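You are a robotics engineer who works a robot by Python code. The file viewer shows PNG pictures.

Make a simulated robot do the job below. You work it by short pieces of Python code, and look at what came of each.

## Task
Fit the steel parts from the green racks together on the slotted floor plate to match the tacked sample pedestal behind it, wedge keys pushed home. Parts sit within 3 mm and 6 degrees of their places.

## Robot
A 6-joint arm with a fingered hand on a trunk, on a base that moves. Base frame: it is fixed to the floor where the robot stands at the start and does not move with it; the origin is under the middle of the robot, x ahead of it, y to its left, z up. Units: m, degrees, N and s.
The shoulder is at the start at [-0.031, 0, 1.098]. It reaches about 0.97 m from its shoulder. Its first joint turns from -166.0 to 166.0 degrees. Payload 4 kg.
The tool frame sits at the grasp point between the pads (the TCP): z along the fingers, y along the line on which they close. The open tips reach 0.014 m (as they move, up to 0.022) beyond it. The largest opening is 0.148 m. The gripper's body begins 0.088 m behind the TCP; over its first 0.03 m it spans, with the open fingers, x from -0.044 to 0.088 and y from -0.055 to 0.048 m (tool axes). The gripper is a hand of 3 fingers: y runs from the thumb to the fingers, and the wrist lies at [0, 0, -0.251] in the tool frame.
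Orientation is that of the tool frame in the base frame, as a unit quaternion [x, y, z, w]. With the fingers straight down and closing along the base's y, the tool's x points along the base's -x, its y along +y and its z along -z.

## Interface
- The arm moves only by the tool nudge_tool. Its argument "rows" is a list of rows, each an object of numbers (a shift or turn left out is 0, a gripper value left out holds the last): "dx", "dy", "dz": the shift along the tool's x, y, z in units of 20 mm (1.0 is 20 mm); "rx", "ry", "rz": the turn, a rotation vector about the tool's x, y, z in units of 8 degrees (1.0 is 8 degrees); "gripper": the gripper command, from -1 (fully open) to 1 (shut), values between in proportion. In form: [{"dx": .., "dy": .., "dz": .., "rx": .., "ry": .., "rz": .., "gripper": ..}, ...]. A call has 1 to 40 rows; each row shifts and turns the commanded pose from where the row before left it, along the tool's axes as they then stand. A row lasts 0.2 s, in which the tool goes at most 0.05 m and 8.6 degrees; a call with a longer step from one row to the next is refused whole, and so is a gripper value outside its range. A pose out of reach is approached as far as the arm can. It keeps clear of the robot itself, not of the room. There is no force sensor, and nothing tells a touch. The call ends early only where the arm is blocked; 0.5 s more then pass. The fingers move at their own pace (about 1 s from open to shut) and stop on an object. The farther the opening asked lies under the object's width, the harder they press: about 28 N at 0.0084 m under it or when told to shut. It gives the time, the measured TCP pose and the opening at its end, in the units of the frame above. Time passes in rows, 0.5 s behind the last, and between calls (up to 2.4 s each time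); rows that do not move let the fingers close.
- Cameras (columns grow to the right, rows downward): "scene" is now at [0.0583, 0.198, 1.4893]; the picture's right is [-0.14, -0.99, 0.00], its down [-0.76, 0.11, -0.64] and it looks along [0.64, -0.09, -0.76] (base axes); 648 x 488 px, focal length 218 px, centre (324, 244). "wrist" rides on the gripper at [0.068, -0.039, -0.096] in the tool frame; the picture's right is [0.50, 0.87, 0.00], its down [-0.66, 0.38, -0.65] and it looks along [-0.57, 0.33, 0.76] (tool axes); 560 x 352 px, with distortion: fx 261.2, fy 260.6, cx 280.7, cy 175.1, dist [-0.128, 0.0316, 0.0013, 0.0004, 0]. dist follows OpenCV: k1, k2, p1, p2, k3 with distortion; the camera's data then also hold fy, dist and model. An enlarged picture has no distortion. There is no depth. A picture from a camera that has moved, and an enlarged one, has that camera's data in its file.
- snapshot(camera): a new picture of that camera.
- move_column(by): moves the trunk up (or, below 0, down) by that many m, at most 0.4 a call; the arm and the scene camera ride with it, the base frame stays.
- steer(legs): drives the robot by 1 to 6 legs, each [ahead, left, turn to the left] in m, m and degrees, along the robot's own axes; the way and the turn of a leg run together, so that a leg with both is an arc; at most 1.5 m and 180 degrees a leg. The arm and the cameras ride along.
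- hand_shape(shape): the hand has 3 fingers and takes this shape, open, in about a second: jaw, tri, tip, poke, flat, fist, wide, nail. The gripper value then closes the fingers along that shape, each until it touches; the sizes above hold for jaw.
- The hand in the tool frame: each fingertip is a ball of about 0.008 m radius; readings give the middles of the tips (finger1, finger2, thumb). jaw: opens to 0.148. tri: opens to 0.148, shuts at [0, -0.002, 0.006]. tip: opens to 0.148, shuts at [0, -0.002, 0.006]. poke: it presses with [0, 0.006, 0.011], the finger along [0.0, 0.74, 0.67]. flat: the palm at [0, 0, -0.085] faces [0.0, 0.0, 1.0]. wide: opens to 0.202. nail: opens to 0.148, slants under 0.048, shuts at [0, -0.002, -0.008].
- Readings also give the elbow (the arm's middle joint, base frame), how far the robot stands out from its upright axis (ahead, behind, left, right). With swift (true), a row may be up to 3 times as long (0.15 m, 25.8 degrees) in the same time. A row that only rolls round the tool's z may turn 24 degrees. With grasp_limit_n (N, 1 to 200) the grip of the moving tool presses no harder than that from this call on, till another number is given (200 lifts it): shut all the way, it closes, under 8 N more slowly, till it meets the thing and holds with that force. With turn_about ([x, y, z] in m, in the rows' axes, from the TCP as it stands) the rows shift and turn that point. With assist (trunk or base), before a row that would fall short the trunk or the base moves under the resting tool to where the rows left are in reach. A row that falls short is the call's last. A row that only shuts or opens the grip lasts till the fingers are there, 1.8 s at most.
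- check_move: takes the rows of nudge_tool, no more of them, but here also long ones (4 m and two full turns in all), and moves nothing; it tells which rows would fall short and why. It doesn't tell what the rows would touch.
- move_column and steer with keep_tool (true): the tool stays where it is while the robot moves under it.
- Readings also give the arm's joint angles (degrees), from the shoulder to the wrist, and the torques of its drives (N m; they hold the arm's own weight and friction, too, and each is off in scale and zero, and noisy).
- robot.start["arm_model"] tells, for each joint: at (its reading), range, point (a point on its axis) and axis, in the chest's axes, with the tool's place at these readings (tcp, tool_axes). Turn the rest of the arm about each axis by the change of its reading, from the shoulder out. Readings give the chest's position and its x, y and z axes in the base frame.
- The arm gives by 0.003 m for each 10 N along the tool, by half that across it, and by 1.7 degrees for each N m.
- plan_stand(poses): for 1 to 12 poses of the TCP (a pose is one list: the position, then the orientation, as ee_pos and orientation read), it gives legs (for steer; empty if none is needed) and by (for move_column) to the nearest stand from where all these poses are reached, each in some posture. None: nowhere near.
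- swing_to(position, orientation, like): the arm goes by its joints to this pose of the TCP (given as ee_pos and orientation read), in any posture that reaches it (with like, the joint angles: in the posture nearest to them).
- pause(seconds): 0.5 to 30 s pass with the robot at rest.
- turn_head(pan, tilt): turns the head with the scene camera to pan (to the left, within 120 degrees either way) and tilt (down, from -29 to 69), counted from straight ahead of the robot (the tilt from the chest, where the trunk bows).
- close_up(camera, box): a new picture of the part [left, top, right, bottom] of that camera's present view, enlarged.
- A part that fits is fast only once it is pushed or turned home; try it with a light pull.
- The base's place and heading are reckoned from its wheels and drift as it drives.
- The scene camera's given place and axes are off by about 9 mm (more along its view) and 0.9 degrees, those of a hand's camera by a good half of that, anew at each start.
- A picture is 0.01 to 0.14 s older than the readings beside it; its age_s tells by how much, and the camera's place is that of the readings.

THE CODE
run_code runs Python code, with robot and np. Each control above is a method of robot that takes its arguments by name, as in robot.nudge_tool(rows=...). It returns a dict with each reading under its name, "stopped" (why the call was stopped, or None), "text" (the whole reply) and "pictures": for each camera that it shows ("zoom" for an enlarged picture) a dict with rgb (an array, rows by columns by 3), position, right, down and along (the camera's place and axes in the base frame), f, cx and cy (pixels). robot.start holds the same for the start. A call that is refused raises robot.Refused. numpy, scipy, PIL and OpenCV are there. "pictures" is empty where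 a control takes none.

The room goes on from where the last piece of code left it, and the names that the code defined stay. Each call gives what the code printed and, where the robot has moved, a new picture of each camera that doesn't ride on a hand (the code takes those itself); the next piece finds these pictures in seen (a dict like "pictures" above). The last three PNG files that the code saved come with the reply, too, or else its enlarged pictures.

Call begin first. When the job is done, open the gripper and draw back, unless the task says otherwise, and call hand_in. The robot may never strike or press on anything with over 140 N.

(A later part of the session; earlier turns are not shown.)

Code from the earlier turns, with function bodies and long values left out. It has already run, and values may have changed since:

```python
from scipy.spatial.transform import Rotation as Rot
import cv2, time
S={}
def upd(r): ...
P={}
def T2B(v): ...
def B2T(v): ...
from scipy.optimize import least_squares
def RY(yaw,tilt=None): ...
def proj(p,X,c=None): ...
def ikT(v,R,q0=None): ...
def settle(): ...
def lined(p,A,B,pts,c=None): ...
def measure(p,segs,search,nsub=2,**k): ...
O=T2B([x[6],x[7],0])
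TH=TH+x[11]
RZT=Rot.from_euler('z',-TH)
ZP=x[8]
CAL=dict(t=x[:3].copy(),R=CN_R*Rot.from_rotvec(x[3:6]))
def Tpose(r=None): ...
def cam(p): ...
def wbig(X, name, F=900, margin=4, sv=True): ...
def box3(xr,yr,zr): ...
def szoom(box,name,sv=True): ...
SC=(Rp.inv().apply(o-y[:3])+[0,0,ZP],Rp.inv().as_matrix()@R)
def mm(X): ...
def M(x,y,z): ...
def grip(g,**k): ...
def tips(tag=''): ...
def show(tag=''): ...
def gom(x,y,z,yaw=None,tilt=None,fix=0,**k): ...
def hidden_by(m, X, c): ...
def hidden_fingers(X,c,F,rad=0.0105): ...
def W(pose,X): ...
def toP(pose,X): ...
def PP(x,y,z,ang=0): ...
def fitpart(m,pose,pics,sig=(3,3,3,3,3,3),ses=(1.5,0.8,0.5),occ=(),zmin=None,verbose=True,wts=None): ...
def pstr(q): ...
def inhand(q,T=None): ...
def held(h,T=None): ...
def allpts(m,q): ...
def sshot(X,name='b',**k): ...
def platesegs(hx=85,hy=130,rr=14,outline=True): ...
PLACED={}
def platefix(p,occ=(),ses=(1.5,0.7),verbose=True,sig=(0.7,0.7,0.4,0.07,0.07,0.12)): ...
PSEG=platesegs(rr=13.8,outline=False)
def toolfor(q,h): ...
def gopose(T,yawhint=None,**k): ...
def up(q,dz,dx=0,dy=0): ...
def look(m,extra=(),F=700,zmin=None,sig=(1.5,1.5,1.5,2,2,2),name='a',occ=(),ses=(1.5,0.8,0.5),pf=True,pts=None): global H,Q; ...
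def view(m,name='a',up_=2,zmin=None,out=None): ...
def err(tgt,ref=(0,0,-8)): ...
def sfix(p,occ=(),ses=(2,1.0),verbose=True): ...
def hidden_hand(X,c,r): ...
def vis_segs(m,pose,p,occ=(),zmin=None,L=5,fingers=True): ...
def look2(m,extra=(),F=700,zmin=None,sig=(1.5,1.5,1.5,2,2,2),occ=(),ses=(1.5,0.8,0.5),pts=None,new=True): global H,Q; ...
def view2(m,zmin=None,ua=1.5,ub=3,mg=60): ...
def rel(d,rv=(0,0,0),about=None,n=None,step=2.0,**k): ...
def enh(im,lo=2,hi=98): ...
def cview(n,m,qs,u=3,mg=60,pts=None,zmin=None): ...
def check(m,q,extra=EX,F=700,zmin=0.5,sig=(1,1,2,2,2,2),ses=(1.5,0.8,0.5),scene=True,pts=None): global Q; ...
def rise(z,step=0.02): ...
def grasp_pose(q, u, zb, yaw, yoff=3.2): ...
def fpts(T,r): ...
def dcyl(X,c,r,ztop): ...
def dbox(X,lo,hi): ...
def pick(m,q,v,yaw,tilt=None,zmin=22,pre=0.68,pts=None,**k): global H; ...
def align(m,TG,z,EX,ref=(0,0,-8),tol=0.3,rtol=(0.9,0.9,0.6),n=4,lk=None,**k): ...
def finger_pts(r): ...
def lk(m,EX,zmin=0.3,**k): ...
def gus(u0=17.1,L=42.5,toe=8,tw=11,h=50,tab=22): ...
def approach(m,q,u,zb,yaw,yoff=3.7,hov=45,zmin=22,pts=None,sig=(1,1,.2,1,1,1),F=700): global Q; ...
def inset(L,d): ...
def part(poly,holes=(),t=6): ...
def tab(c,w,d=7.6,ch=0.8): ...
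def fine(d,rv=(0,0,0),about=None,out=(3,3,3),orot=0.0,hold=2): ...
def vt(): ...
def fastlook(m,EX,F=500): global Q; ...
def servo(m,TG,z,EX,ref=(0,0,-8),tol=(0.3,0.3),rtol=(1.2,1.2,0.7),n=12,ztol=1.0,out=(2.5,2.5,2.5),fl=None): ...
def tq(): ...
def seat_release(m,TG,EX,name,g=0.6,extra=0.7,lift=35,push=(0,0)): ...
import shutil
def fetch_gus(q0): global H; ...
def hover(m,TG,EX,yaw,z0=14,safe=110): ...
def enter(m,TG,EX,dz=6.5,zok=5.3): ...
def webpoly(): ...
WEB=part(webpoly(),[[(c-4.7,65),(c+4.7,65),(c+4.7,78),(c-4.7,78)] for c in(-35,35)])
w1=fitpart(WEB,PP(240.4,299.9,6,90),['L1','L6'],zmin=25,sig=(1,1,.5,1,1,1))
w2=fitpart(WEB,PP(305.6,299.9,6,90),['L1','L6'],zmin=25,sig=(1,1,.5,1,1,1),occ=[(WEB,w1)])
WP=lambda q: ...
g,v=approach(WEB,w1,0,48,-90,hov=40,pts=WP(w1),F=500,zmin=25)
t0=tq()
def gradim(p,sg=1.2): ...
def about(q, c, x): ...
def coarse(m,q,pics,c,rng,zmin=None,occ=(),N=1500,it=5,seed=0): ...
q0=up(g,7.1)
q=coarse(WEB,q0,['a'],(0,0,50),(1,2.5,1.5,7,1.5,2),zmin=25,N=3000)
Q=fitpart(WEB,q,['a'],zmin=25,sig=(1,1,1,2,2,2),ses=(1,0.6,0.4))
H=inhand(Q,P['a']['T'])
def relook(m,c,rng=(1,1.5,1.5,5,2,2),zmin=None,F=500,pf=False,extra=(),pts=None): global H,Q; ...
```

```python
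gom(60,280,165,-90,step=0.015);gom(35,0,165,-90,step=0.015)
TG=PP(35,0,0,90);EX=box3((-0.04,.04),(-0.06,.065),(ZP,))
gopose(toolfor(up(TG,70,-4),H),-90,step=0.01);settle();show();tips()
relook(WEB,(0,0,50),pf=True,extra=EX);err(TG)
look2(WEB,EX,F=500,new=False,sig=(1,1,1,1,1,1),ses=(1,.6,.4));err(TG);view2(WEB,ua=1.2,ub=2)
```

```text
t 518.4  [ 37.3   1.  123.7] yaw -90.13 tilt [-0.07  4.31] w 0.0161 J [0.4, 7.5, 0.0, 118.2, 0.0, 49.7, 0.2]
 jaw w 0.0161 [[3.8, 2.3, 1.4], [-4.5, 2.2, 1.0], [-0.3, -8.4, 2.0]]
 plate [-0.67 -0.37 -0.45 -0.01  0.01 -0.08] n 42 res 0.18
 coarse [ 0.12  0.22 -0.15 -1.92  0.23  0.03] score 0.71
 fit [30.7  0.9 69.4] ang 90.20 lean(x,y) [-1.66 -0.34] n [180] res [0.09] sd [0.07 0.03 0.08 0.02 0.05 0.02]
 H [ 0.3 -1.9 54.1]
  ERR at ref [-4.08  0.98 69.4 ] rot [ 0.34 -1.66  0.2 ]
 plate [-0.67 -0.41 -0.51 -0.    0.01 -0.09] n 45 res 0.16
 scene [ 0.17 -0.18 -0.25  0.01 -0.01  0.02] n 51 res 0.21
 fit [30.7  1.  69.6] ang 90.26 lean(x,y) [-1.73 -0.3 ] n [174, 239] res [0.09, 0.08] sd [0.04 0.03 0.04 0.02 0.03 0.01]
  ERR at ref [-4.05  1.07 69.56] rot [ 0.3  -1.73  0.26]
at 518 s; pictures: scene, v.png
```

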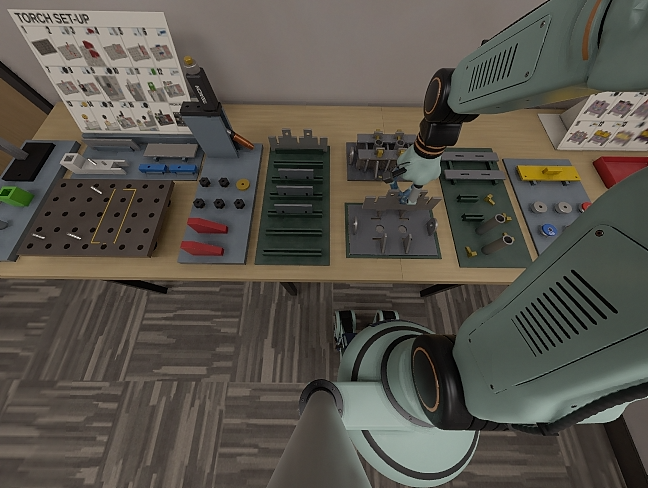

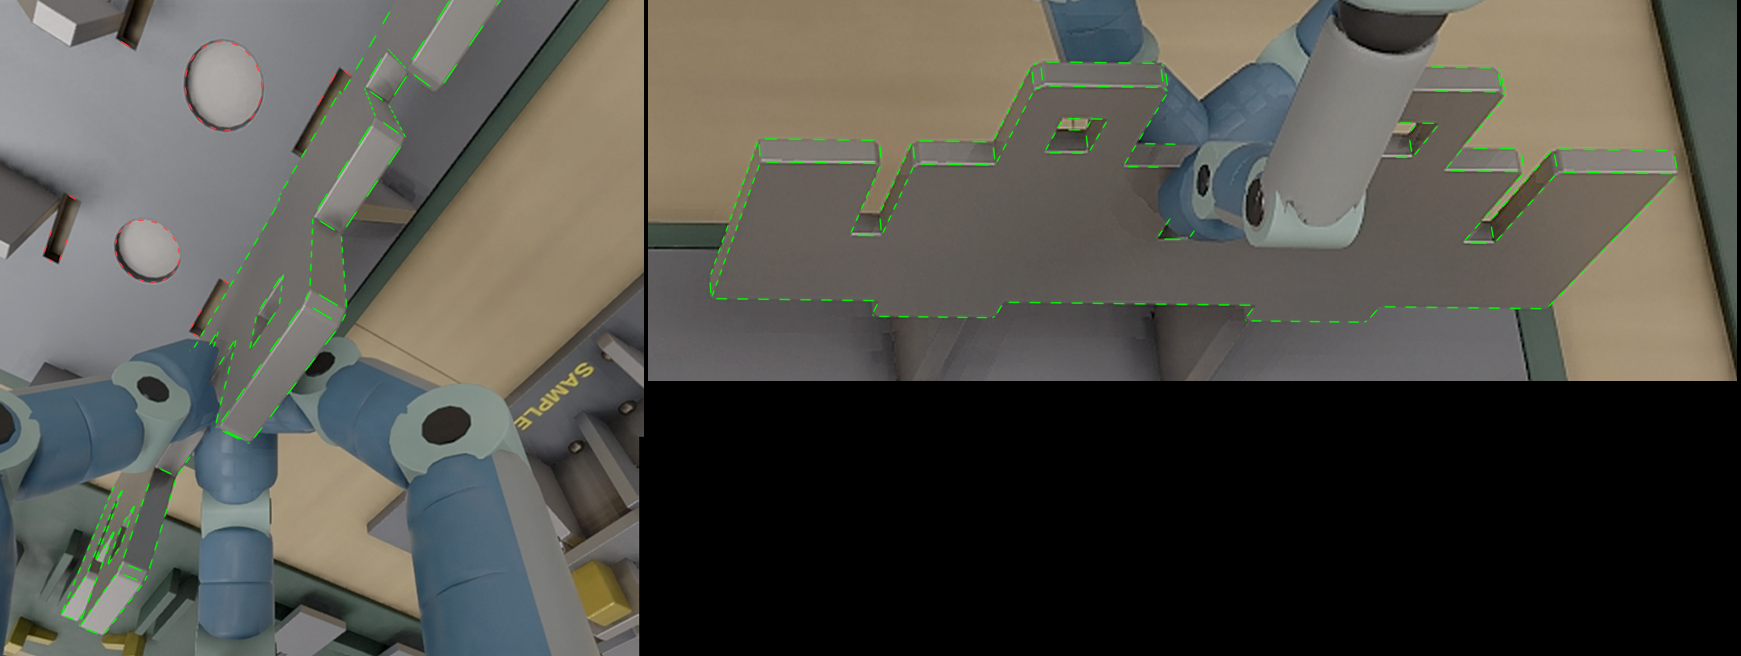

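```python
rel([0.8,-1,0],[-0.3,0.6,-0.25],W(Q,(0,0,-8)))
rel([0,0,-57],step=4);show();tips()
def wl(m,EX):
    global H,Q
    q=held(H);p=wbig(np.r_[allpts(m,q),EX],'a',420,sv=False);platefix(p,[(m,q)],verbose=False);q=held(H,p['T'])
    Q=fitpart(m,q,[p],zmin=0.3,sig=(.7,.7,.4,1.5,1,1),ses=(1.5,0.7,0.4),occ=list(PLACED.values()),verbose=False);H=inhand(Q,p['T'])
    print('   ',pstr(Q))
relook(WEB,(0,0,50),pf=True,extra=EX,rng=(1,1,1,3,1,1));err(TG)
servo(WEB,TG,10.3,EX,tol=(0.25,0.35),rtol=(0.6,2.0,0.2),out=(-2.5,2.5,2.5),fl=wl,n=14)
look2(WEB,EX,F=500,sig=(1,1,1,1,1,1),ses=(1,.6,.4));err(TG);view2(WEB,ua=1.2,ub=2)
```

```text
t 522.6  [37.3 -1.1 65.8] yaw -90.61 tilt [-0.05  4.76] w 0.0161 J [0.7, 14.1, 0.0, 120.5, 0.1, 41.3, 0.3]
 jaw w 0.0161 [[3.8, 2.3, 1.4], [-4.5, 2.2, 1.0], [-0.3, -8.4, 2.0]]
 plate [ 0.16 -0.17 -0.42 -0.   -0.   -0.12] n 39 res 0.28
 coarse [-0.26  0.01 -0.3  -0.03  0.23 -0.07] score 0.7
 fit [31.3 -1.  11.4] ang 89.66 lean(x,y) [-1.39 -0.31] n [184] res [0.08] sd [0.07 0.03 0.08 0.02 0.06 0.02]
 H [ 0.2 -1.7 54.3]
  ERR at ref [-3.51 -0.96 11.44] rot [ 0.31 -1.39 -0.35]
    [31.3 -0.7 11.6] ang 89.73 lean(x,y) [-1.35 -0.2 ]
    [34.8 -0.7 10.7] ang 89.73 lean(x,y) [-1.44 -0.28]
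    [35.   0.1  9.4] ang 90.11 lean(x,y) [-1.4  -0.22]
 servo 2 True [0.24 0.09 9.44] [ 0.22 -1.4   0.11]
 plate [ 0.09  0.47 -0.31  0.01  0.01  0.03] n 41 res 0.26
 scene [ 0.24 -0.17 -0.33  0.   -0.01  0.01] n 44 res 0.18
 fit [35.2  0.1  9. ] ang 90.19 lean(x,y) [-1.4  -0.29] n [166, 234] res [0.11, 0.1] sd [0.04 0.03 0.06 0.02 0.03 0.01]
  ERR at ref [0.39 0.13 8.99] rot [ 0.29 -1.4   0.18]
at 525 s; pictures: scene, v.png
```

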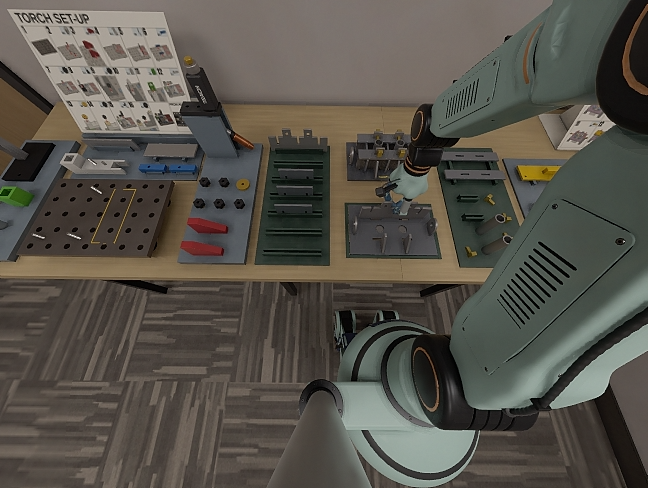

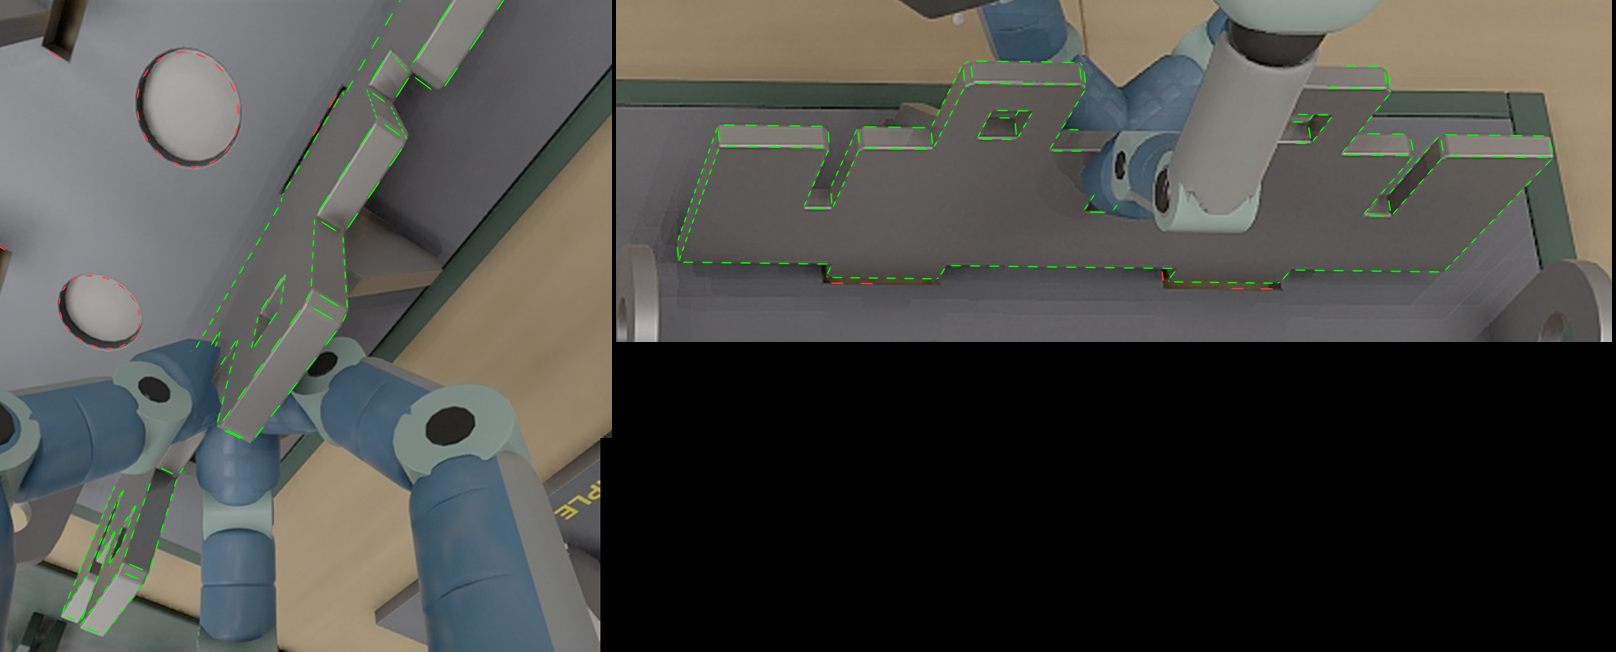

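```python
t0=tq();rel([0,0,-4.5],step=0.8);show();print(t0,tq());tips()
relook(WEB,(0,0,50),pf=True,extra=EX,rng=(1,1,3,3,3,1),zmin=0.3)
look2(WEB,EX,F=500,new=False,sig=(1,1,1,1,1,1),ses=(1,.6,.4),zmin=0.3);err(TG);view2(WEB,ua=1,ub=2,zmin=0)
```

```text
t 526.6  [40.5  0.3 60.8] yaw -90.13 tilt [-0.08  4.78] w 0.0161 J [0.5, 15.0, 0.0, 120.1, 0.0, 40.8, 0.1]
[-17.83  -5.85] [-17.98  -5.51]
 jaw w 0.0161 [[3.8, 2.3, 1.4], [-4.5, 2.2, 1.0], [-0.3, -8.4, 2.0]]
 plate [ 0.52 -0.25 -0.24 -0.01  0.01 -0.09] n 39 res 0.21
 coarse [ 0.54  0.14  0.69 -0.05  0.03  0.08] score 0.7
 fit [34.9  0.3  6.7] ang 90.17 lean(x,y) [-1.5  -0.31] n [173] res [0.08] sd [0.07 0.03 0.08 0.03 0.05 0.02]
 H [ 0.2 -1.6 54.3]
 plate [ 0.52 -0.25 -0.24 -0.01  0.01 -0.09] n 39 res 0.21
 scene [ 0.2  -0.19 -0.29 -0.   -0.01 -0.05] n 43 res 0.19
 fit [34.9  0.2  6.1] ang 90.19 lean(x,y) [-1.53 -0.26] n [171, 219] res [0.1, 0.11] sd [0.04 0.03 0.06 0.03 0.03 0.01]
  ERR at ref [0.16 0.24 6.12] rot [ 0.26 -1.53  0.18]
at 527 s; pictures: scene, v.png
```

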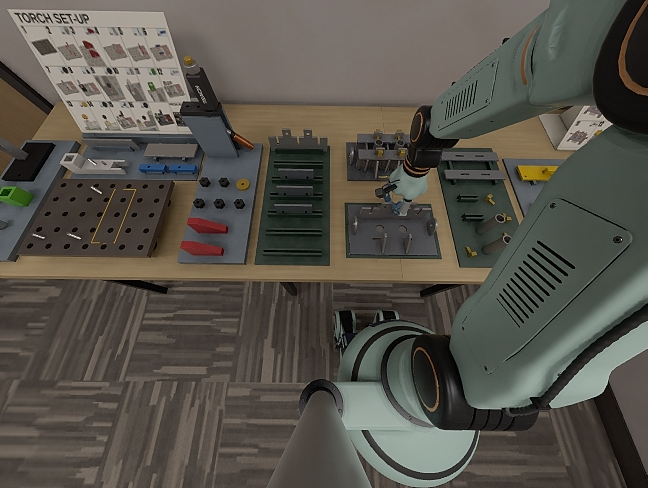

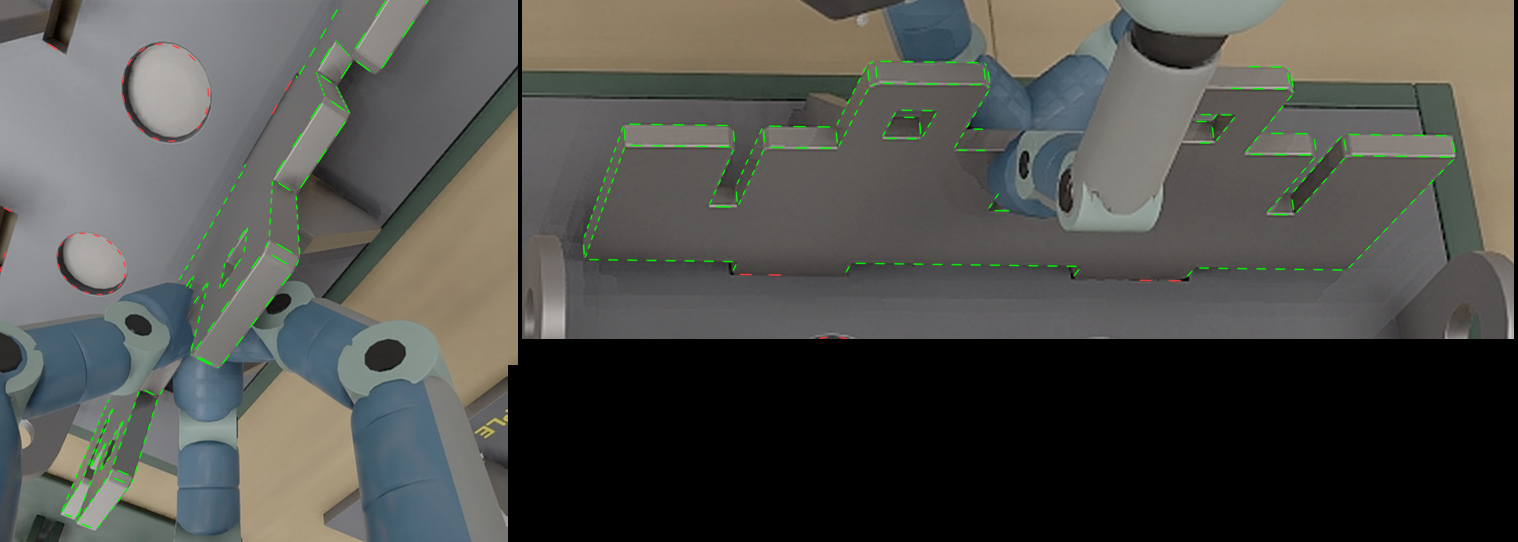

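```python
t0=tq();rel([0,0,-3],step=0.8);show();print(t0,tq())
wl(WEB,EX)
if mm(Q[0])[2]<4.8:
    rel([0,0,-3.8],[0,1.0,0],W(Q,(0,0,-4)),step=0.8);show();print(tq());wl(WEB,EX)
view(WEB,up_=1.3,zmin=0)
```

```text
t 527.9  [41.  -0.7 57.9] yaw -90.13 tilt [-0.08  4.79] w 0.0161 J [0.6, 15.4, 0.0, 120.1, 0.0, 40.4, 0.0]
[-17.98  -5.51] [-18.13  -5.4 ]
    [35.3 -0.4  3.5] ang 90.14 lean(x,y) [-1.57 -0.28]
 t 529.4  [41.8 -0.4 54.4] yaw -90.19 tilt [-0.09  6.23] w 0.0164 J [0.6, 16.6, 0.0, 118.9, 0.0, 41.8, 0.1]
[-17.7   -5.51]
    [34.9 -0.4  0.3] ang 89.83 lean(x,y) [-0.4  -0.11]
at 529 s; pictures: scene, a.png
```

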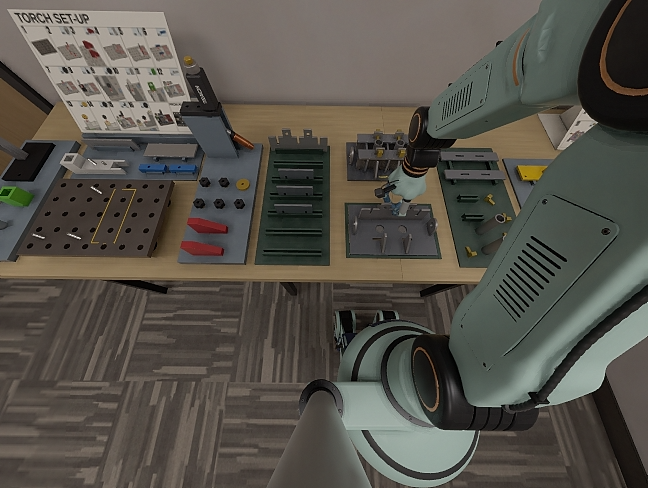

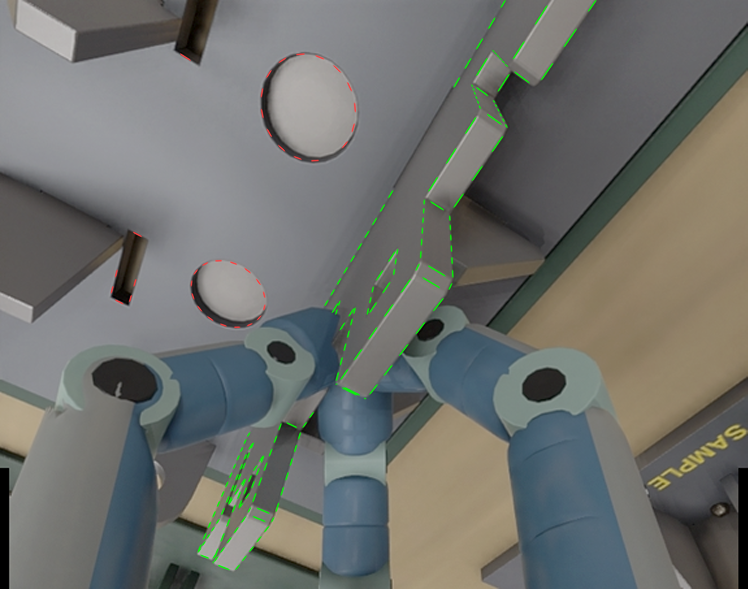

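```python
rel([0,0,-1.5],step=0.8);show();print(tq())
grip(0.6);settle();tips();rel([0,0,50],step=5)
check(WEB,TG,EX,F=500);view2(WEB,ua=1,ub=2,zmin=0);PLACED['webF']=(WEB,Q)
```

```text
t 530.3  [42.6 -0.4 54. ] yaw -90.19 tilt [-0.09  6.21] w 0.016 J [0.6, 16.8, 0.0, 118.7, 0.0, 41.8, 0.1]
[-14.57  -4.15]
 jaw w 0.0291 [[20.1, 11.0, 6.7], [-18.6, 10.7, 5.5], [0.5, -22.8, 6.8]]
 plate [ 0.26  0.05 -0.2  -0.   -0.   -0.15] n 39 res 0.21
 scene [ 0.44 -0.31 -0.54 -0.02 -0.    0.01] n 39 res 0.16
 fit [35.2 -0.7 -0.8] ang 89.83 lean(x,y) [-0.   0.1] n [169, 201] res [0.12, 0.11] sd [0.05 0.06 0.07 0.05 0.04 0.02]
at 535 s; pictures: scene, v.png
```

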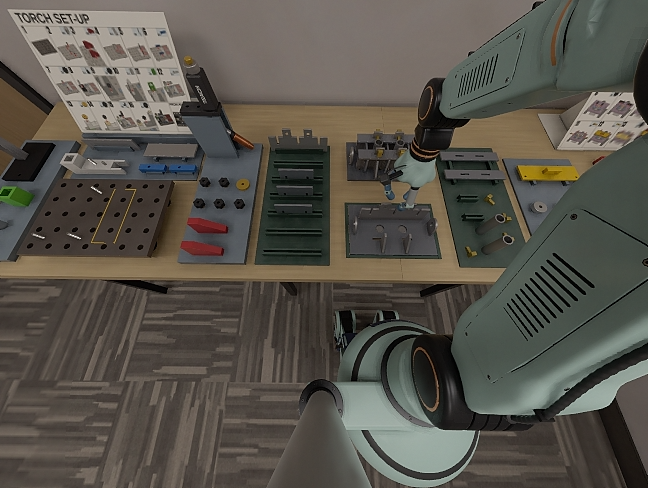

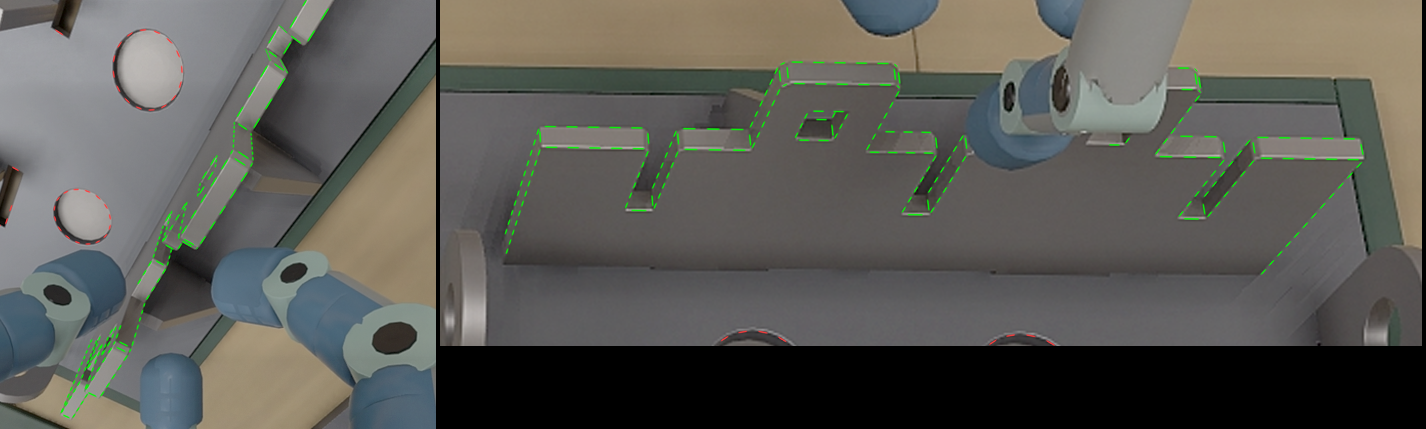

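```python
def obst(X,tubes=False,cross=False):
    d=[dbox(X,[sx*35-3,-100,0],[sx*35+3,100,60]) for sx in(-1,1)]
    d+=[dbox(X,[sx*35-3,sy*35-13.5,0],[sx*35+3,sy*35+13.5,89.5]) for sx in(-1,1) for sy in(-1,1)]
    if tubes: d+=[dcyl(X,(0,sy*35),13,80) for sy in(-1,1)]
    return np.min(d)-8
def lowest(x,y,yaw,r,tilt=None,**k):
    R=RY(yaw,tilt)
    for zb in np.arange(100,30,-0.5):
        t=M(x,y,zb)+R.apply([0,0,-0.006])
        if obst(fpts((t,R),r),**k)<0: return zb+0.5
for tb in(False,True):
    print('tubes',tb,'centre',[lowest(0,3.5,0,r,tubes=tb) for r in(12,16,20)],'outer thumb in',[lowest(0,73.5,0,r,tubes=tb) for r in(12,16,20)],'thumb out',[lowest(0,66.5,-180,r,tubes=tb) for r in(12,16,20)])
print('centre tilted',[(a,[lowest(0,3.5,0,r,[a,0,0]) for r in(12,16,20)]) for a in(5,10,15,20)])
print('tube',[[lowest(0,35,yw,r) for r in(19,21,23,25)] for yw in(0,10,-180)])
print('tube tilted',[(a,[lowest(0,35,0,r,[a,0,0]) for r in(19,21,23,25)]) for a in(-15,-10,-5,5,10,15)])
```

```text
tubes False centre [np.float64(70.0), np.float64(73.5), np.float64(78.0)] outer thumb in [np.float64(41.0), np.float64(45.0), np.float64(50.0)] thumb out [np.float64(70.0), np.float64(73.5), np.float64(78.0)]
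tubes True centre [np.float64(75.0), np.float64(80.5), np.float64(86.0)] outer thumb in [np.float64(75.0), np.float64(80.5), np.float64(86.0)] thumb out [np.float64(70.0), np.float64(73.5), np.float64(78.0)]
centre tilted [(5, [np.float64(67.0), np.float64(71.0), np.float64(75.5)]), (10, [np.float64(62.5), np.float64(67.0), np.float64(72.0)]), (15, [np.float64(51.0), np.float64(59.0), np.float64(66.5)]), (20, [np.float64(37.5), np.float64(41.0), np.float64(46.0)])]
tube [[np.float64(78.0), np.float64(80.5), np.float64(83.5), np.float64(87.0)], [np.float64(81.5), np.float64(84.5), np.float64(87.5), np.float64(91.0)], [np.float64(78.0), np.float64(80.5), np.float64(83.5), np.float64(87.0)]]
tube tilted [(-15, [np.float64(53.0), np.float64(82.0), np.float64(86.5), np.float64(90.0)]), (-10, [np.float64(78.5), np.float64(82.0), np.float64(85.5), np.float64(89.0)]), (-5, [np.float64(78.5), np.float64(81.5), np.float64(84.5), np.float64(88.0)]), (5, [np.float64(77.0), np.float64(79.5), np.float64(82.5), np.float64(85.5)]), (10, [np.float64(75.5), np.float64(78.5), np.float64(81.5), np.float64(84.5)]), (15, [np.float64(75.0), np.float64(77.5), np.float64(80.5), np.float64(83.5)])]
at 535 s; pictures: none, as the robot has not moved
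```

```python
def refsegs(p,occ=(),use=None):
    c=cam(p)[0];r=p.get('r') or p.get('rr');F=finger_pts(r);ok=np.ones(len(PSEG),bool);al=cam(p)[1][:,2]
    for s in(0.1,0.9):
        X=PSEG[:,0]*(1-s)+PSEG[:,1]*s;ok&=~hidden_fingers(X,c,F)&(((X-c)@al)>0.03)
        if 'rr' in p: ok&=~hidden_hand(X,c,r)
        for m2,p2 in list(occ)+list(PLACED.values()):
            Xp=toP(p2,X);ok&=~hidden_by(m2,Xp,toP(p2,c))
            ok&=~((np.abs(Xp[:,1])<m2['t']/2+1.5)&(Xp[:,2]>-1.5)&(np.abs(Xp[:,0])<np.abs(m2['loops'][0][:,0]).max()+1))
    out=[PSEG[ok]]
    for k,(m,q) in PLACED.items():
        if use is not None and not any(k.startswith(u) for u in use): continue
        A,B=vis_segs(m,q,p,list(occ)+[v for k2,v in PLACED.items() if k2!=k],2.0,L=7)
        if len(A): out.append(np.stack([W(q,A),W(q,B)],1))
    sg=np.concatenate(out);return sg[((sg[:,0]-c)@al)>0.03]
USE=None
def platefix(p,occ=(),ses=(1.5,0.7),verbose=True,sig=(0.7,0.7,0.4,0.07,0.07,0.12),x0=None):
    if isinstance(p,str): p=P[p]
    p.pop('cam',None);t,R=p['T']=Tpose(p['r']);x=np.zeros(6) if x0 is None else np.array(x0,float);sig=np.array(sig)
    def camx(x):
        t2=t+x[:3]/1000;R2=Rot.from_rotvec(np.radians(x[3:]))*R
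        return (t2,R2),(t2+R2.apply(CAL['t']),(R2*CAL['R']).as_matrix())
    c=p['cam']=camx(x)[1];sg=refsegs(p,occ,USE);sc=p['f']/((M(0,0,30)*[0,0,1]+t*[1,1,0]-c[0])@c[1][:,2]*1000)
    for se in ses:
        p['cam']=camx(x)[1];I,U=measure(p,sg,max(1.5,se*sc),1,trim=0.12,minstr=2.0)
        if len(I)<4: print(' plate: too few edges');p.pop('cam');return None
        def f(x):
            e=lined(p,sg[I,0],sg[I,1],U,camx(x)[1])/np.hypot(0.15*sc,0.3);return np.r_[np.sign(e)*np.sqrt(np.log1p(e*e)),x/sig]
        s=least_squares(f,x);x=s.x
    p['T'],p['cam']=camx(x);p['pf']=(sg[I],U)
    if verbose: print(' plate',x.round(2),'n',len(I),'res',(np.median(np.abs(lined(p,sg[I,0],sg[I,1],U)))/sc).round(2))
    return x
def sfix(p,occ=(),ses=(2,1.0),verbose=True):
    o,R=p['cam']=SC;x=np.zeros(6);sig=np.array([0.7,0.7,0.7,0.1,0.1,0.1])
    def camx(x): return o+x[:3]/1000,R@Rot.from_rotvec(np.radians(x[3:])).as_matrix()
    sg=refsegs(p,occ,USE);sc=p['f']/680
    for se in ses:
        p['cam']=camx(x);I,U=measure(p,sg,max(1.5,se*sc),1,trim=0.12,minstr=2.0)
        if len(I)<6: print(' scene: too few');p['cam']=SC;return None
        def f(x):
            e=lined(p,sg[I,0],sg[I,1],U,camx(x))/0.45;return np.r_[np.sign(e)*np.sqrt(np.log1p(e*e)),x/sig]
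        x=least_squares(f,x).x
    p['cam']=camx(x);p['pf']=(sg[I],U)
    if verbose: print(' scene',x.round(2),'n',len(I),'res',(np.median(np.abs(lined(p,sg[I,0],sg[I,1],U)))/sc).round(2))
    return x
def xysearch(p,rng=15,yr=1.5):
    # shift/turn of the camera that best lays the references on the picture
    p.pop('cam',None);sg=refsegs(p);c=cam(p);gx,gy=gradim(p,1.5);best=(-1,None);t=p['T'][0]
    for it,(dxs,dys,das) in enumerate([(np.arange(-rng,rng+.1,1.0),)*2+(np.arange(-yr,yr+.01,0.5),)]):
        for da in das:
            Rz=Rot.from_euler('z',-da,degrees=True);S2=Rz.apply(sg.reshape(-1,3)-t)+t
            for dx in dxs:
                X=(S2[None]-np.c_[np.full(len(dys),dx),dys,np.zeros(len(dys))][:,None]/1000).reshape(-1,3)
                uv=proj(p,X,c).reshape(len(dys),-1,2,2);tt=uv[:,:,1]-uv[:,:,0];tt/=np.linalg.norm(tt,axis=2)[...,None]+1e-9;mid=uv.mean(2).astype(np.float32)
                g1=cv2.remap(gx,mid[...,0],mid[...,1],cv2.INTER_LINEAR);g2=cv2.remap(gy,mid[...,0],mid[...,1],cv2.INTER_LINEAR)
                v=np.maximum(np.linalg.norm(-g1*tt[...,1:2]+g2*tt[...,0:1],axis=2)-np.linalg.norm(g1*tt[...,0:1]+g2*tt[...,1:2],axis=2),0);s=(v/(v+1.5)).mean(1)
                if s.max()>best[0]: best=(s.max(),[dx,dys[s.argmax()],0,0,0,da])
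    print(' search',best);return best[1]
def rereg(poses=((20,30,150,-120),(20,-10,150,-180),(-10,0,150,-40))):
    global O,TH,RZT,SC
    xs=[]
    for i,(x,y,z,yaw) in enumerate(poses):
        gom(x,y,z,yaw);settle();p=wbig(box3((-.085,.085),(-.11,.11),(ZP,ZP+.05)),'rg',520,sv=False)
        x=platefix(p,x0=xysearch(p) if i==0 else None,sig=(5,5,1,0.1,0.1,1),ses=(2,1,0.6));t=Tpose()[0]
        k=1.0/(i+1);a=np.radians(x[5])*k;d=x[:3]/1000*k*[1,1,0]
        # new table coords: X' = Rz(a)(X-t)+t+d
        Rz=Rot.from_euler('z',a);X0=Rz.inv().apply(-(t+d)*[1,1,0])+t*[1,1,0]
        O=T2B(X0);TH=TH-a;RZT=Rot.from_euler('z',-TH)
    p=szoom([0,0,648,488],'tmp',False);p.pop('cam',None);SC=cam(p)
    print('O',O,np.degrees(TH),'chest',mm(B2T(S['r']['chest position'])))
rise(170);grip(0.0);gom(20,60,170,-120)
r=upd(robot.steer(legs=[[0,0.13,0]]));print(r['stopped'],r['robot x, y, heading']);settle();show()
rereg()
p=sshot(box3((-.08,.08),(-.12,.12),(ZP,)));x=sfix(p,ses=(4,2,1))
```

```text
None [0.273, 0.275, -20.9]
 t 540.7  [ 18.5 192.9 169.9] yaw -119.87 tilt [-0.23 -0.45] w 0.0728 J [-9.4, -1.0, 0.0, 120.7, -2.2, 51.1, 41.2]
 search (np.float64(0.7125470781475719), [np.float64(1.0), np.float64(-2.0), 0, 0, 0, np.float64(-0.5)])
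 plate [ 1.73 -2.38  0.17  0.    0.27 -0.17] n 286 res 0.16
 plate [ 0.48 -0.18  0.33 -0.02  0.34 -0.08] n 257 res 0.18
 plate [-1.6   0.01  0.    0.08  0.03  0.14] n 272 res 0.09
O [0.5283 0.0393 0.    ] -21.388762492509393 chest [-389.4  131.   244.5]
 scene [-0.88  0.25  0.21 -0.12 -0.04 -0.12] n 341 res 0.14
at 551 s; pictures: scene, 853_zoom.png, 854_zoom.png, 855_zoom.png
```

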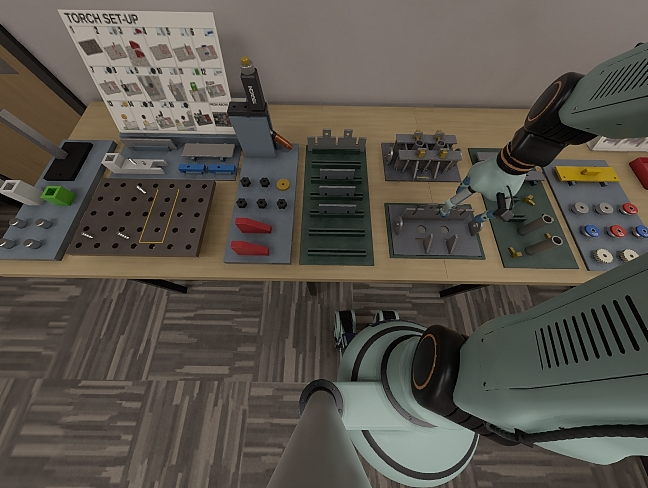

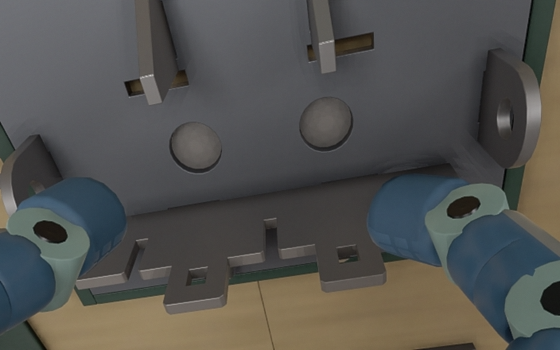

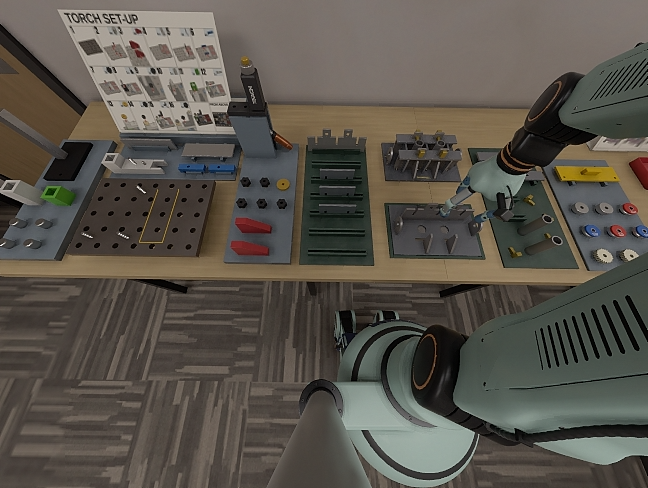

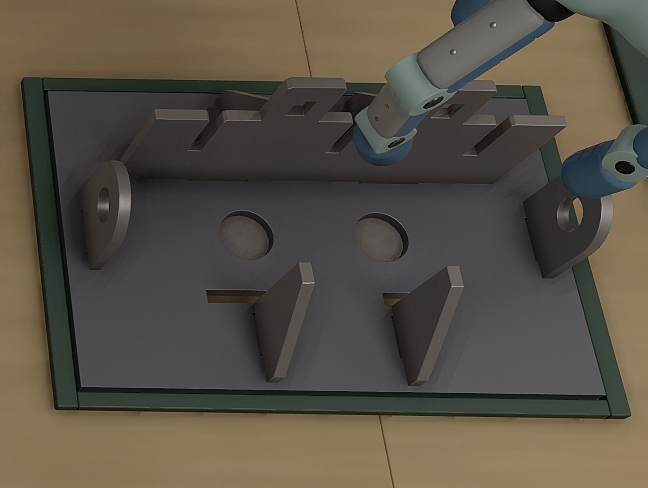

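```python
SC=P['b']['cam']
def survey(poses,tag='k',F=650,X=None):
    X=box3((-.085,.085),(-.12,.12),(ZP,ZP+.07)) if X is None else X;ns=[]
    for i,(x,y,z,yaw) in enumerate(poses):
        gom(x,y,z,yaw);settle();n='%s%d'%(tag,i);wbig(X,n,F,sv=False);ns.append(n)
    return ns
def refit(ns,keys=None,sig=(1,1,1,1,1,1),zmin=2):
    for k in keys or list(PLACED):
        m,q=PLACED[k];print(k,end='');PLACED[k]=(m,fitpart(m,q,ns,sig=sig,zmin=zmin,occ=[v for k2,v in PLACED.items() if k2!=k],ses=(1.2,0.7,0.5)))
grip(-1)
ns=survey([(-20,0,150,-30),(-10,60,150,-110),(0,-60,150,50)])
USE=[]
for n in ns: platefix(n)
refit(ns)
USE=None
for n in ns: platefix(n)
```

```text
plate [-0.01  0.21  0.1   0.    0.01  0.02] n 42 res 0.13
 plate [-0.88  0.15 -0.24  0.02  0.03 -0.  ] n 44 res 0.15
 plate [-0.04  0.49 -0.15  0.01  0.01  0.01] n 44 res 0.12
lugL fit [  0.5 115.6  -0.2] ang -0.64 lean(x,y) [-0.11  0.24] n [41, 44, 49] res [0.14, 0.13, 0.11] sd [0.11 0.07 0.06 0.11 0.23 0.12]
lugR fit [  -0.4 -115.5   -0.1] ang -0.71 lean(x,y) [-0.14 -0.39] n [51, 50, 37] res [0.16, 0.14, 0.15] sd [0.11 0.07 0.05 0.11 0.25 0.11]
gFR fit [ 56.6 -35.5  -0.2] ang 179.35 lean(x,y) [-0.39 -0.12] n [25, 24] res [0.03, 0.04] sd [0.11 0.24 0.14 0.33 0.11 0.42]
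gFL fit [56.8 34.3 -0.4] ang 179.71 lean(x,y) [-0.24  0.14] n [24, 25] res [0.03, 0.04] sd [0.1  0.23 0.13 0.33 0.1  0.41]
gNR fit [-56.  -35.1   0.3] ang 0.07 lean(x,y) [0.37 0.03] n [37, 46, 44] res [0.08, 0.09, 0.13] sd [0.06 0.09 0.07 0.14 0.1  0.14]
gNL fit [-55.5  34.6   0. ] ang -0.72 lean(x,y) [0.32 0.18] n [37, 41, 39] res [0.09, 0.08, 0.09] sd [0.06 0.08 0.07 0.13 0.1  0.14]
webF fit [34.8 -0.4 -0.5] ang 89.90 lean(x,y) [ 0.03 -0.01] n [231, 212, 214] res [0.16, 0.1, 0.08] sd [0.03 0.03 0.04 0.03 0.03 0.01]
 plate [-0.19  0.22  0.29 -0.01 -0.03 -0.02] n 340 res 0.12
 plate [-0.86  0.21 -0.21  0.02  0.05  0.01] n 377 res 0.08
 plate [-0.05  0.52 -0.05 -0.03 -0.    0.02] n 369 res 0.07
at 562 s; pictures: scene, 873_zoom.png, 874_zoom.png, 875_zoom.png
```

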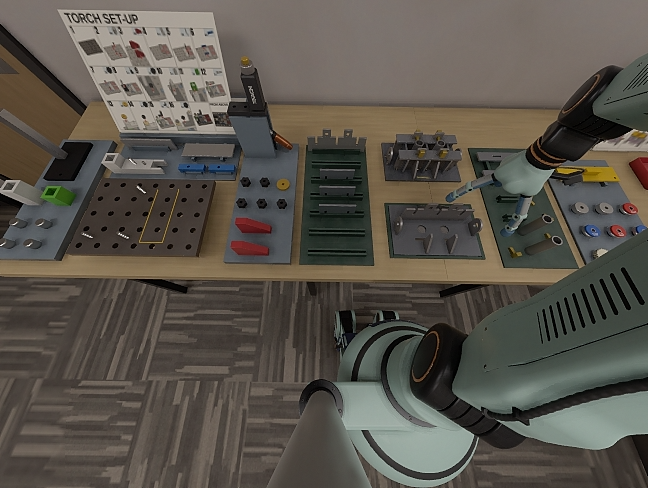

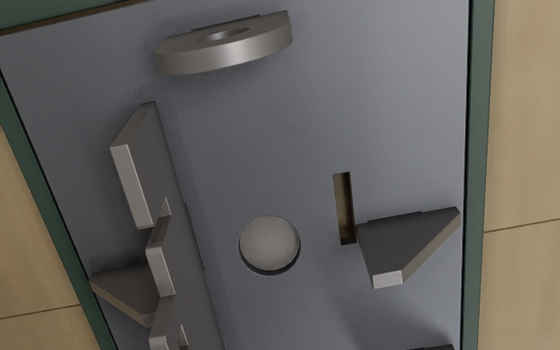

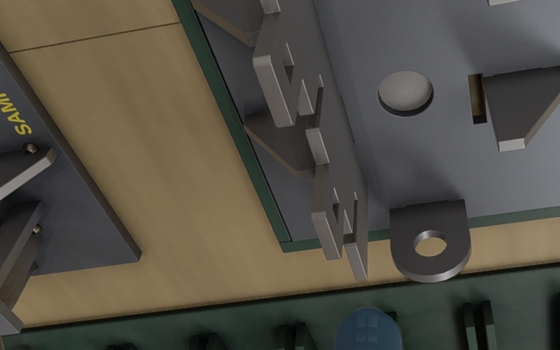

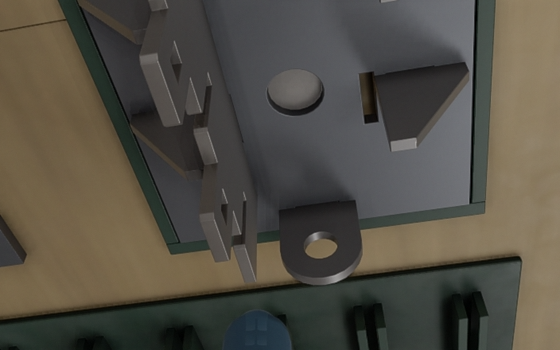

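```python
for v in [(311,300,62),(311,300,120),(311,300,170),(-30,0,55)]: print(v,ikT(M(*v),RY(-90),[-25,50,0,50,0,70,25]))
gom(60,100,170,-90);grip(0.54);settle();tips();gom(200,280,170,-90)
g,v=approach(WEB,w2,0,48,-90,yoff=5.0,hov=40,pts=WP(w2),F=500,zmin=25,sig=(2,2,.3,1,1,1));print(mm(v));view(WEB,up_=1.2,zmin=20)
```

```text
(311, 300, 62) (array([-14. ,  54.1,   0. ,  44.3,  -2.2,  73. ,  15. ]), 0.0)
(311, 300, 120) (array([-14.2,  51.9,   0. ,  39.1,  -2.2,  80.4,  14.9]), 0.0)
(311, 300, 170) (array([-14.4,  52.2,   0. ,  30.3,  -2.2,  88.9,  14.7]), 0.0)
(-30, 0, 55) (array([ 23.1,   9.3,   0. , 132.4,   6.9,  30.3, -28.3]), 0.0)
 jaw w 0.0343 [[22.3, 12.7, 6.1], [-21.6, 12.2, 6.3], [-0.1, -25.6, 5.9]]
 t 576.6  [310.  299.8 100.3] yaw -90.25 tilt [-0.05 -0.21] w 0.0343 J [-14.2, 51.8, 0.0, 42.6, -2.3, 76.8, 15.3]
 fit [306.2 299.4   5.6] ang 89.86 lean(x,y) [-0.02 -0.22] n [180] res [0.07] sd [0.09 0.07 0.1  0.05 0.07 0.02]
[311.1 299.2  59.6]
at 577 s; pictures: scene, a.png
```

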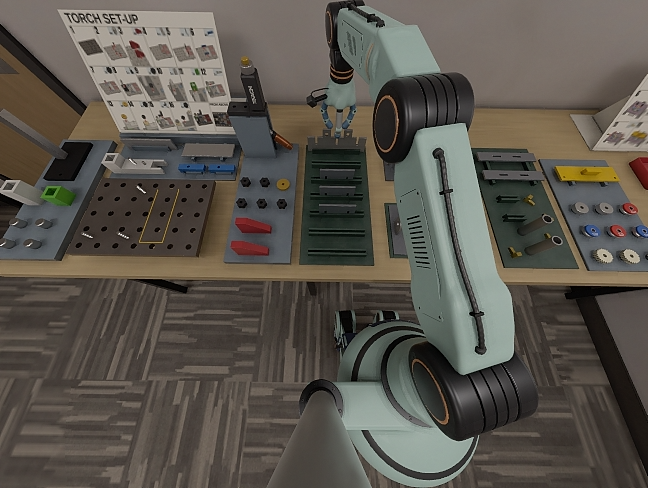

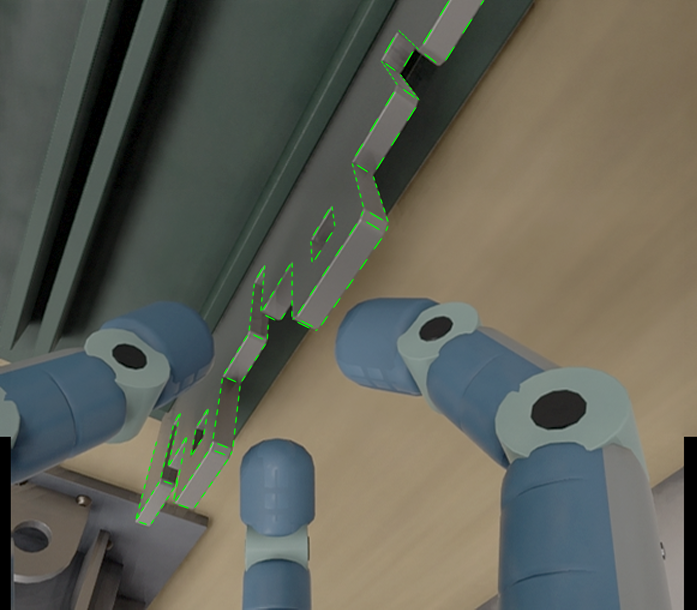

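```python
def pick2(q,v,yaw,tilt=None,pre=0.68,fix=2,**k):
    global H
    gom(*mm(v),yaw,tilt,step=0.008,fix=fix);show('at grasp')
    if pre is not None: grip(pre)
    grip(1.0,**k);settle();tips();H=inhand(q)
pick2(g,v,-90)
rel([0,0,8],step=2);tips();relook(WEB,(0,0,50),rng=(1,2.5,1.5,6,1.5,2),zmin=25)
rel([0,0,25],step=3);relook(WEB,(0,0,50))
rel([0,0,72],step=7);tips();relook(WEB,(0,0,50));view(WEB,up_=1.3);show()
```

```text
at grasp t 579.4  [310.4 298.1  59.9] yaw -89.71 tilt [-0.03  0.29] w 0.0343 J [-13.9, 54.2, 0.0, 44.5, -2.2, 73.0, 14.6]
 jaw w 0.0046 [[5.0, 3.6, 4.7], [-5.8, 2.2, 3.4], [-0.4, -8.8, 5.6]]
 jaw w 0.0024 [[4.4, 2.5, 3.5], [-6.0, 1.5, 4.0], [-0.4, -8.8, 5.6]]
 coarse [ 0.22  2.93 -1.94 -2.35  0.69  0.06] score 0.75
 fit [306.8 300.6   9.8] ang 89.83 lean(x,y) [-2.4   0.19] n [153] res [0.06] sd [0.06 0.06 0.07 0.05 0.05 0.02]
 H [ 0.9 -4.7 55.3]
 coarse [-0.34  0.15  0.06 -2.61  0.5  -0.24] score 0.74
 fit [310.1 299.5  36.7] ang 89.68 lean(x,y) [-4.9   0.22] n [185] res [0.06] sd [0.06 0.03 0.08 0.02 0.05 0.01]
 H [ 0.8 -2.8 55.3]
 jaw w 0.0024 [[4.4, 2.5, 3.5], [-6.0, 1.5, 4.0], [-0.4, -8.8, 5.6]]
 coarse [-0.35 -0.09 -0.12 -0.38  0.37 -0.05] score 0.74
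 fit [310.9 299.1 108.2] ang 89.62 lean(x,y) [-5.1   0.28] n [177] res [0.05] sd [0.06 0.03 0.08 0.02 0.05 0.01]
 H [ 0.7 -2.5 55.3]
 t 588.7  [313.7 298.5 163.5] yaw -89.74 tilt [-0.09  0.32] w 0.0024 J [-14.3, 53.0, 0.0, 29.8, -2.2, 88.9, 14.4]
at 589 s; pictures: scene, a.png
```

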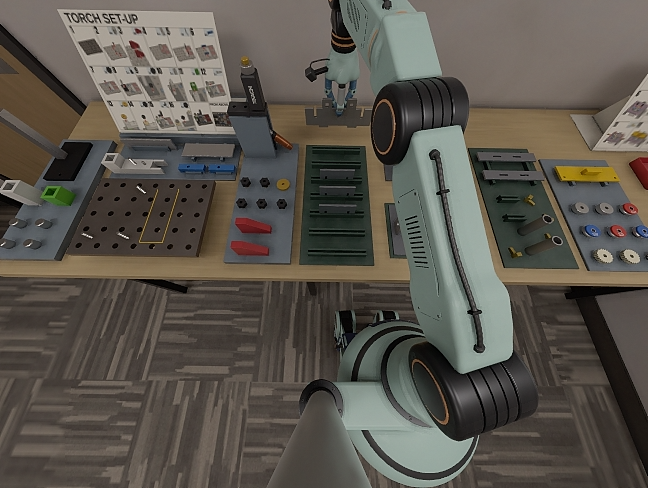

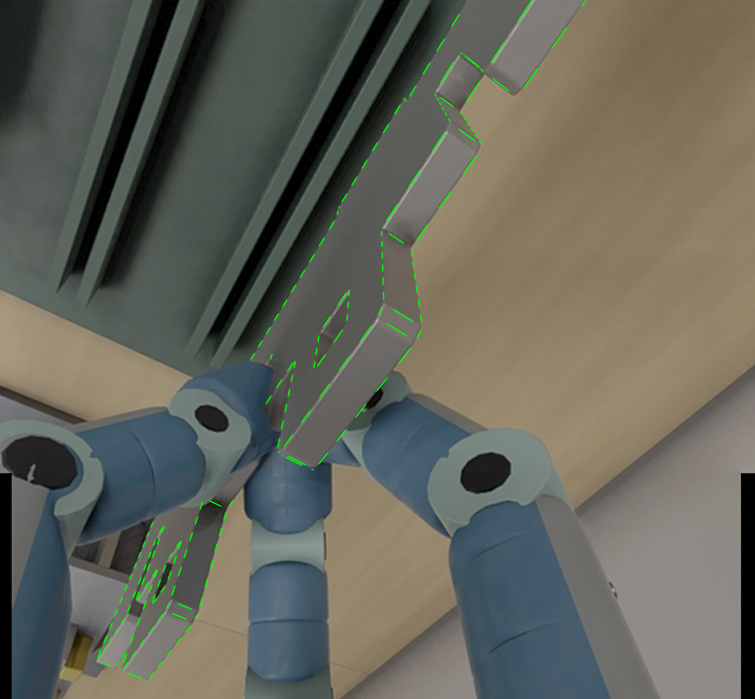

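```python
gom(-20,280,170,-90,step=0.015);gom(-25,0,170,-90,step=0.015)
TG=PP(-35,0,0,90);EX=box3((-0.08,.04),(-0.06,.065),(ZP,))
TL=(TG[0],Rot.from_euler('y',2.0,degrees=True)*TG[1])
gopose(toolfor(up(TL,70,4),H),-90,step=0.01,astep=2);settle();show();tips()
relook(WEB,(0,0,50),pf=True,extra=EX);err(TG)
look2(WEB,EX,F=500,new=False,sig=(1,1,1,1,1,1),ses=(1,.6,.4));e,rv=err(TG);view2(WEB,ua=1,ub=1.7)
```

```text
t 600.0  [-21.2  -1.9 124.9] yaw -89.51 tilt [-0.09  7.16] w 0.0025 J [21.5, 5.1, 0.0, 122.6, 0.8, 50.7, -22.0]
 jaw w 0.0025 [[4.4, 2.5, 3.5], [-6.0, 1.5, 4.0], [-0.3, -8.1, 4.4]]
 plate [-1.41  1.07 -0.36  0.02  0.05 -0.08] n 127 res 0.1
 coarse [ 0.07  0.04  0.15 -1.94  0.65 -0.02] score 0.71
 fit [-30.5  -0.6  69.6] ang 89.82 lean(x,y) [-0.03  0.65] n [181] res [0.09] sd [0.07 0.03 0.09 0.02 0.06 0.02]
 H [ 0.4 -1.  55.5]
  ERR at ref [ 4.5  -0.65 69.59] rot [-0.65 -0.03 -0.18]
 plate [-1.41  1.07 -0.35  0.01  0.05 -0.08] n 126 res 0.1
 scene [-0.37 -0.16 -1.03  0.08  0.02 -0.  ] n 203 res 0.12
 fit [-30.4  -0.7  69.5] ang 89.92 lean(x,y) [-0.13  0.85] n [179, 210] res [0.12, 0.09] sd [0.04 0.02 0.05 0.02 0.03 0.01]
  ERR at ref [ 4.6  -0.78 69.53] rot [-0.85 -0.13 -0.08]
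at 600 s; pictures: scene, v.png
```

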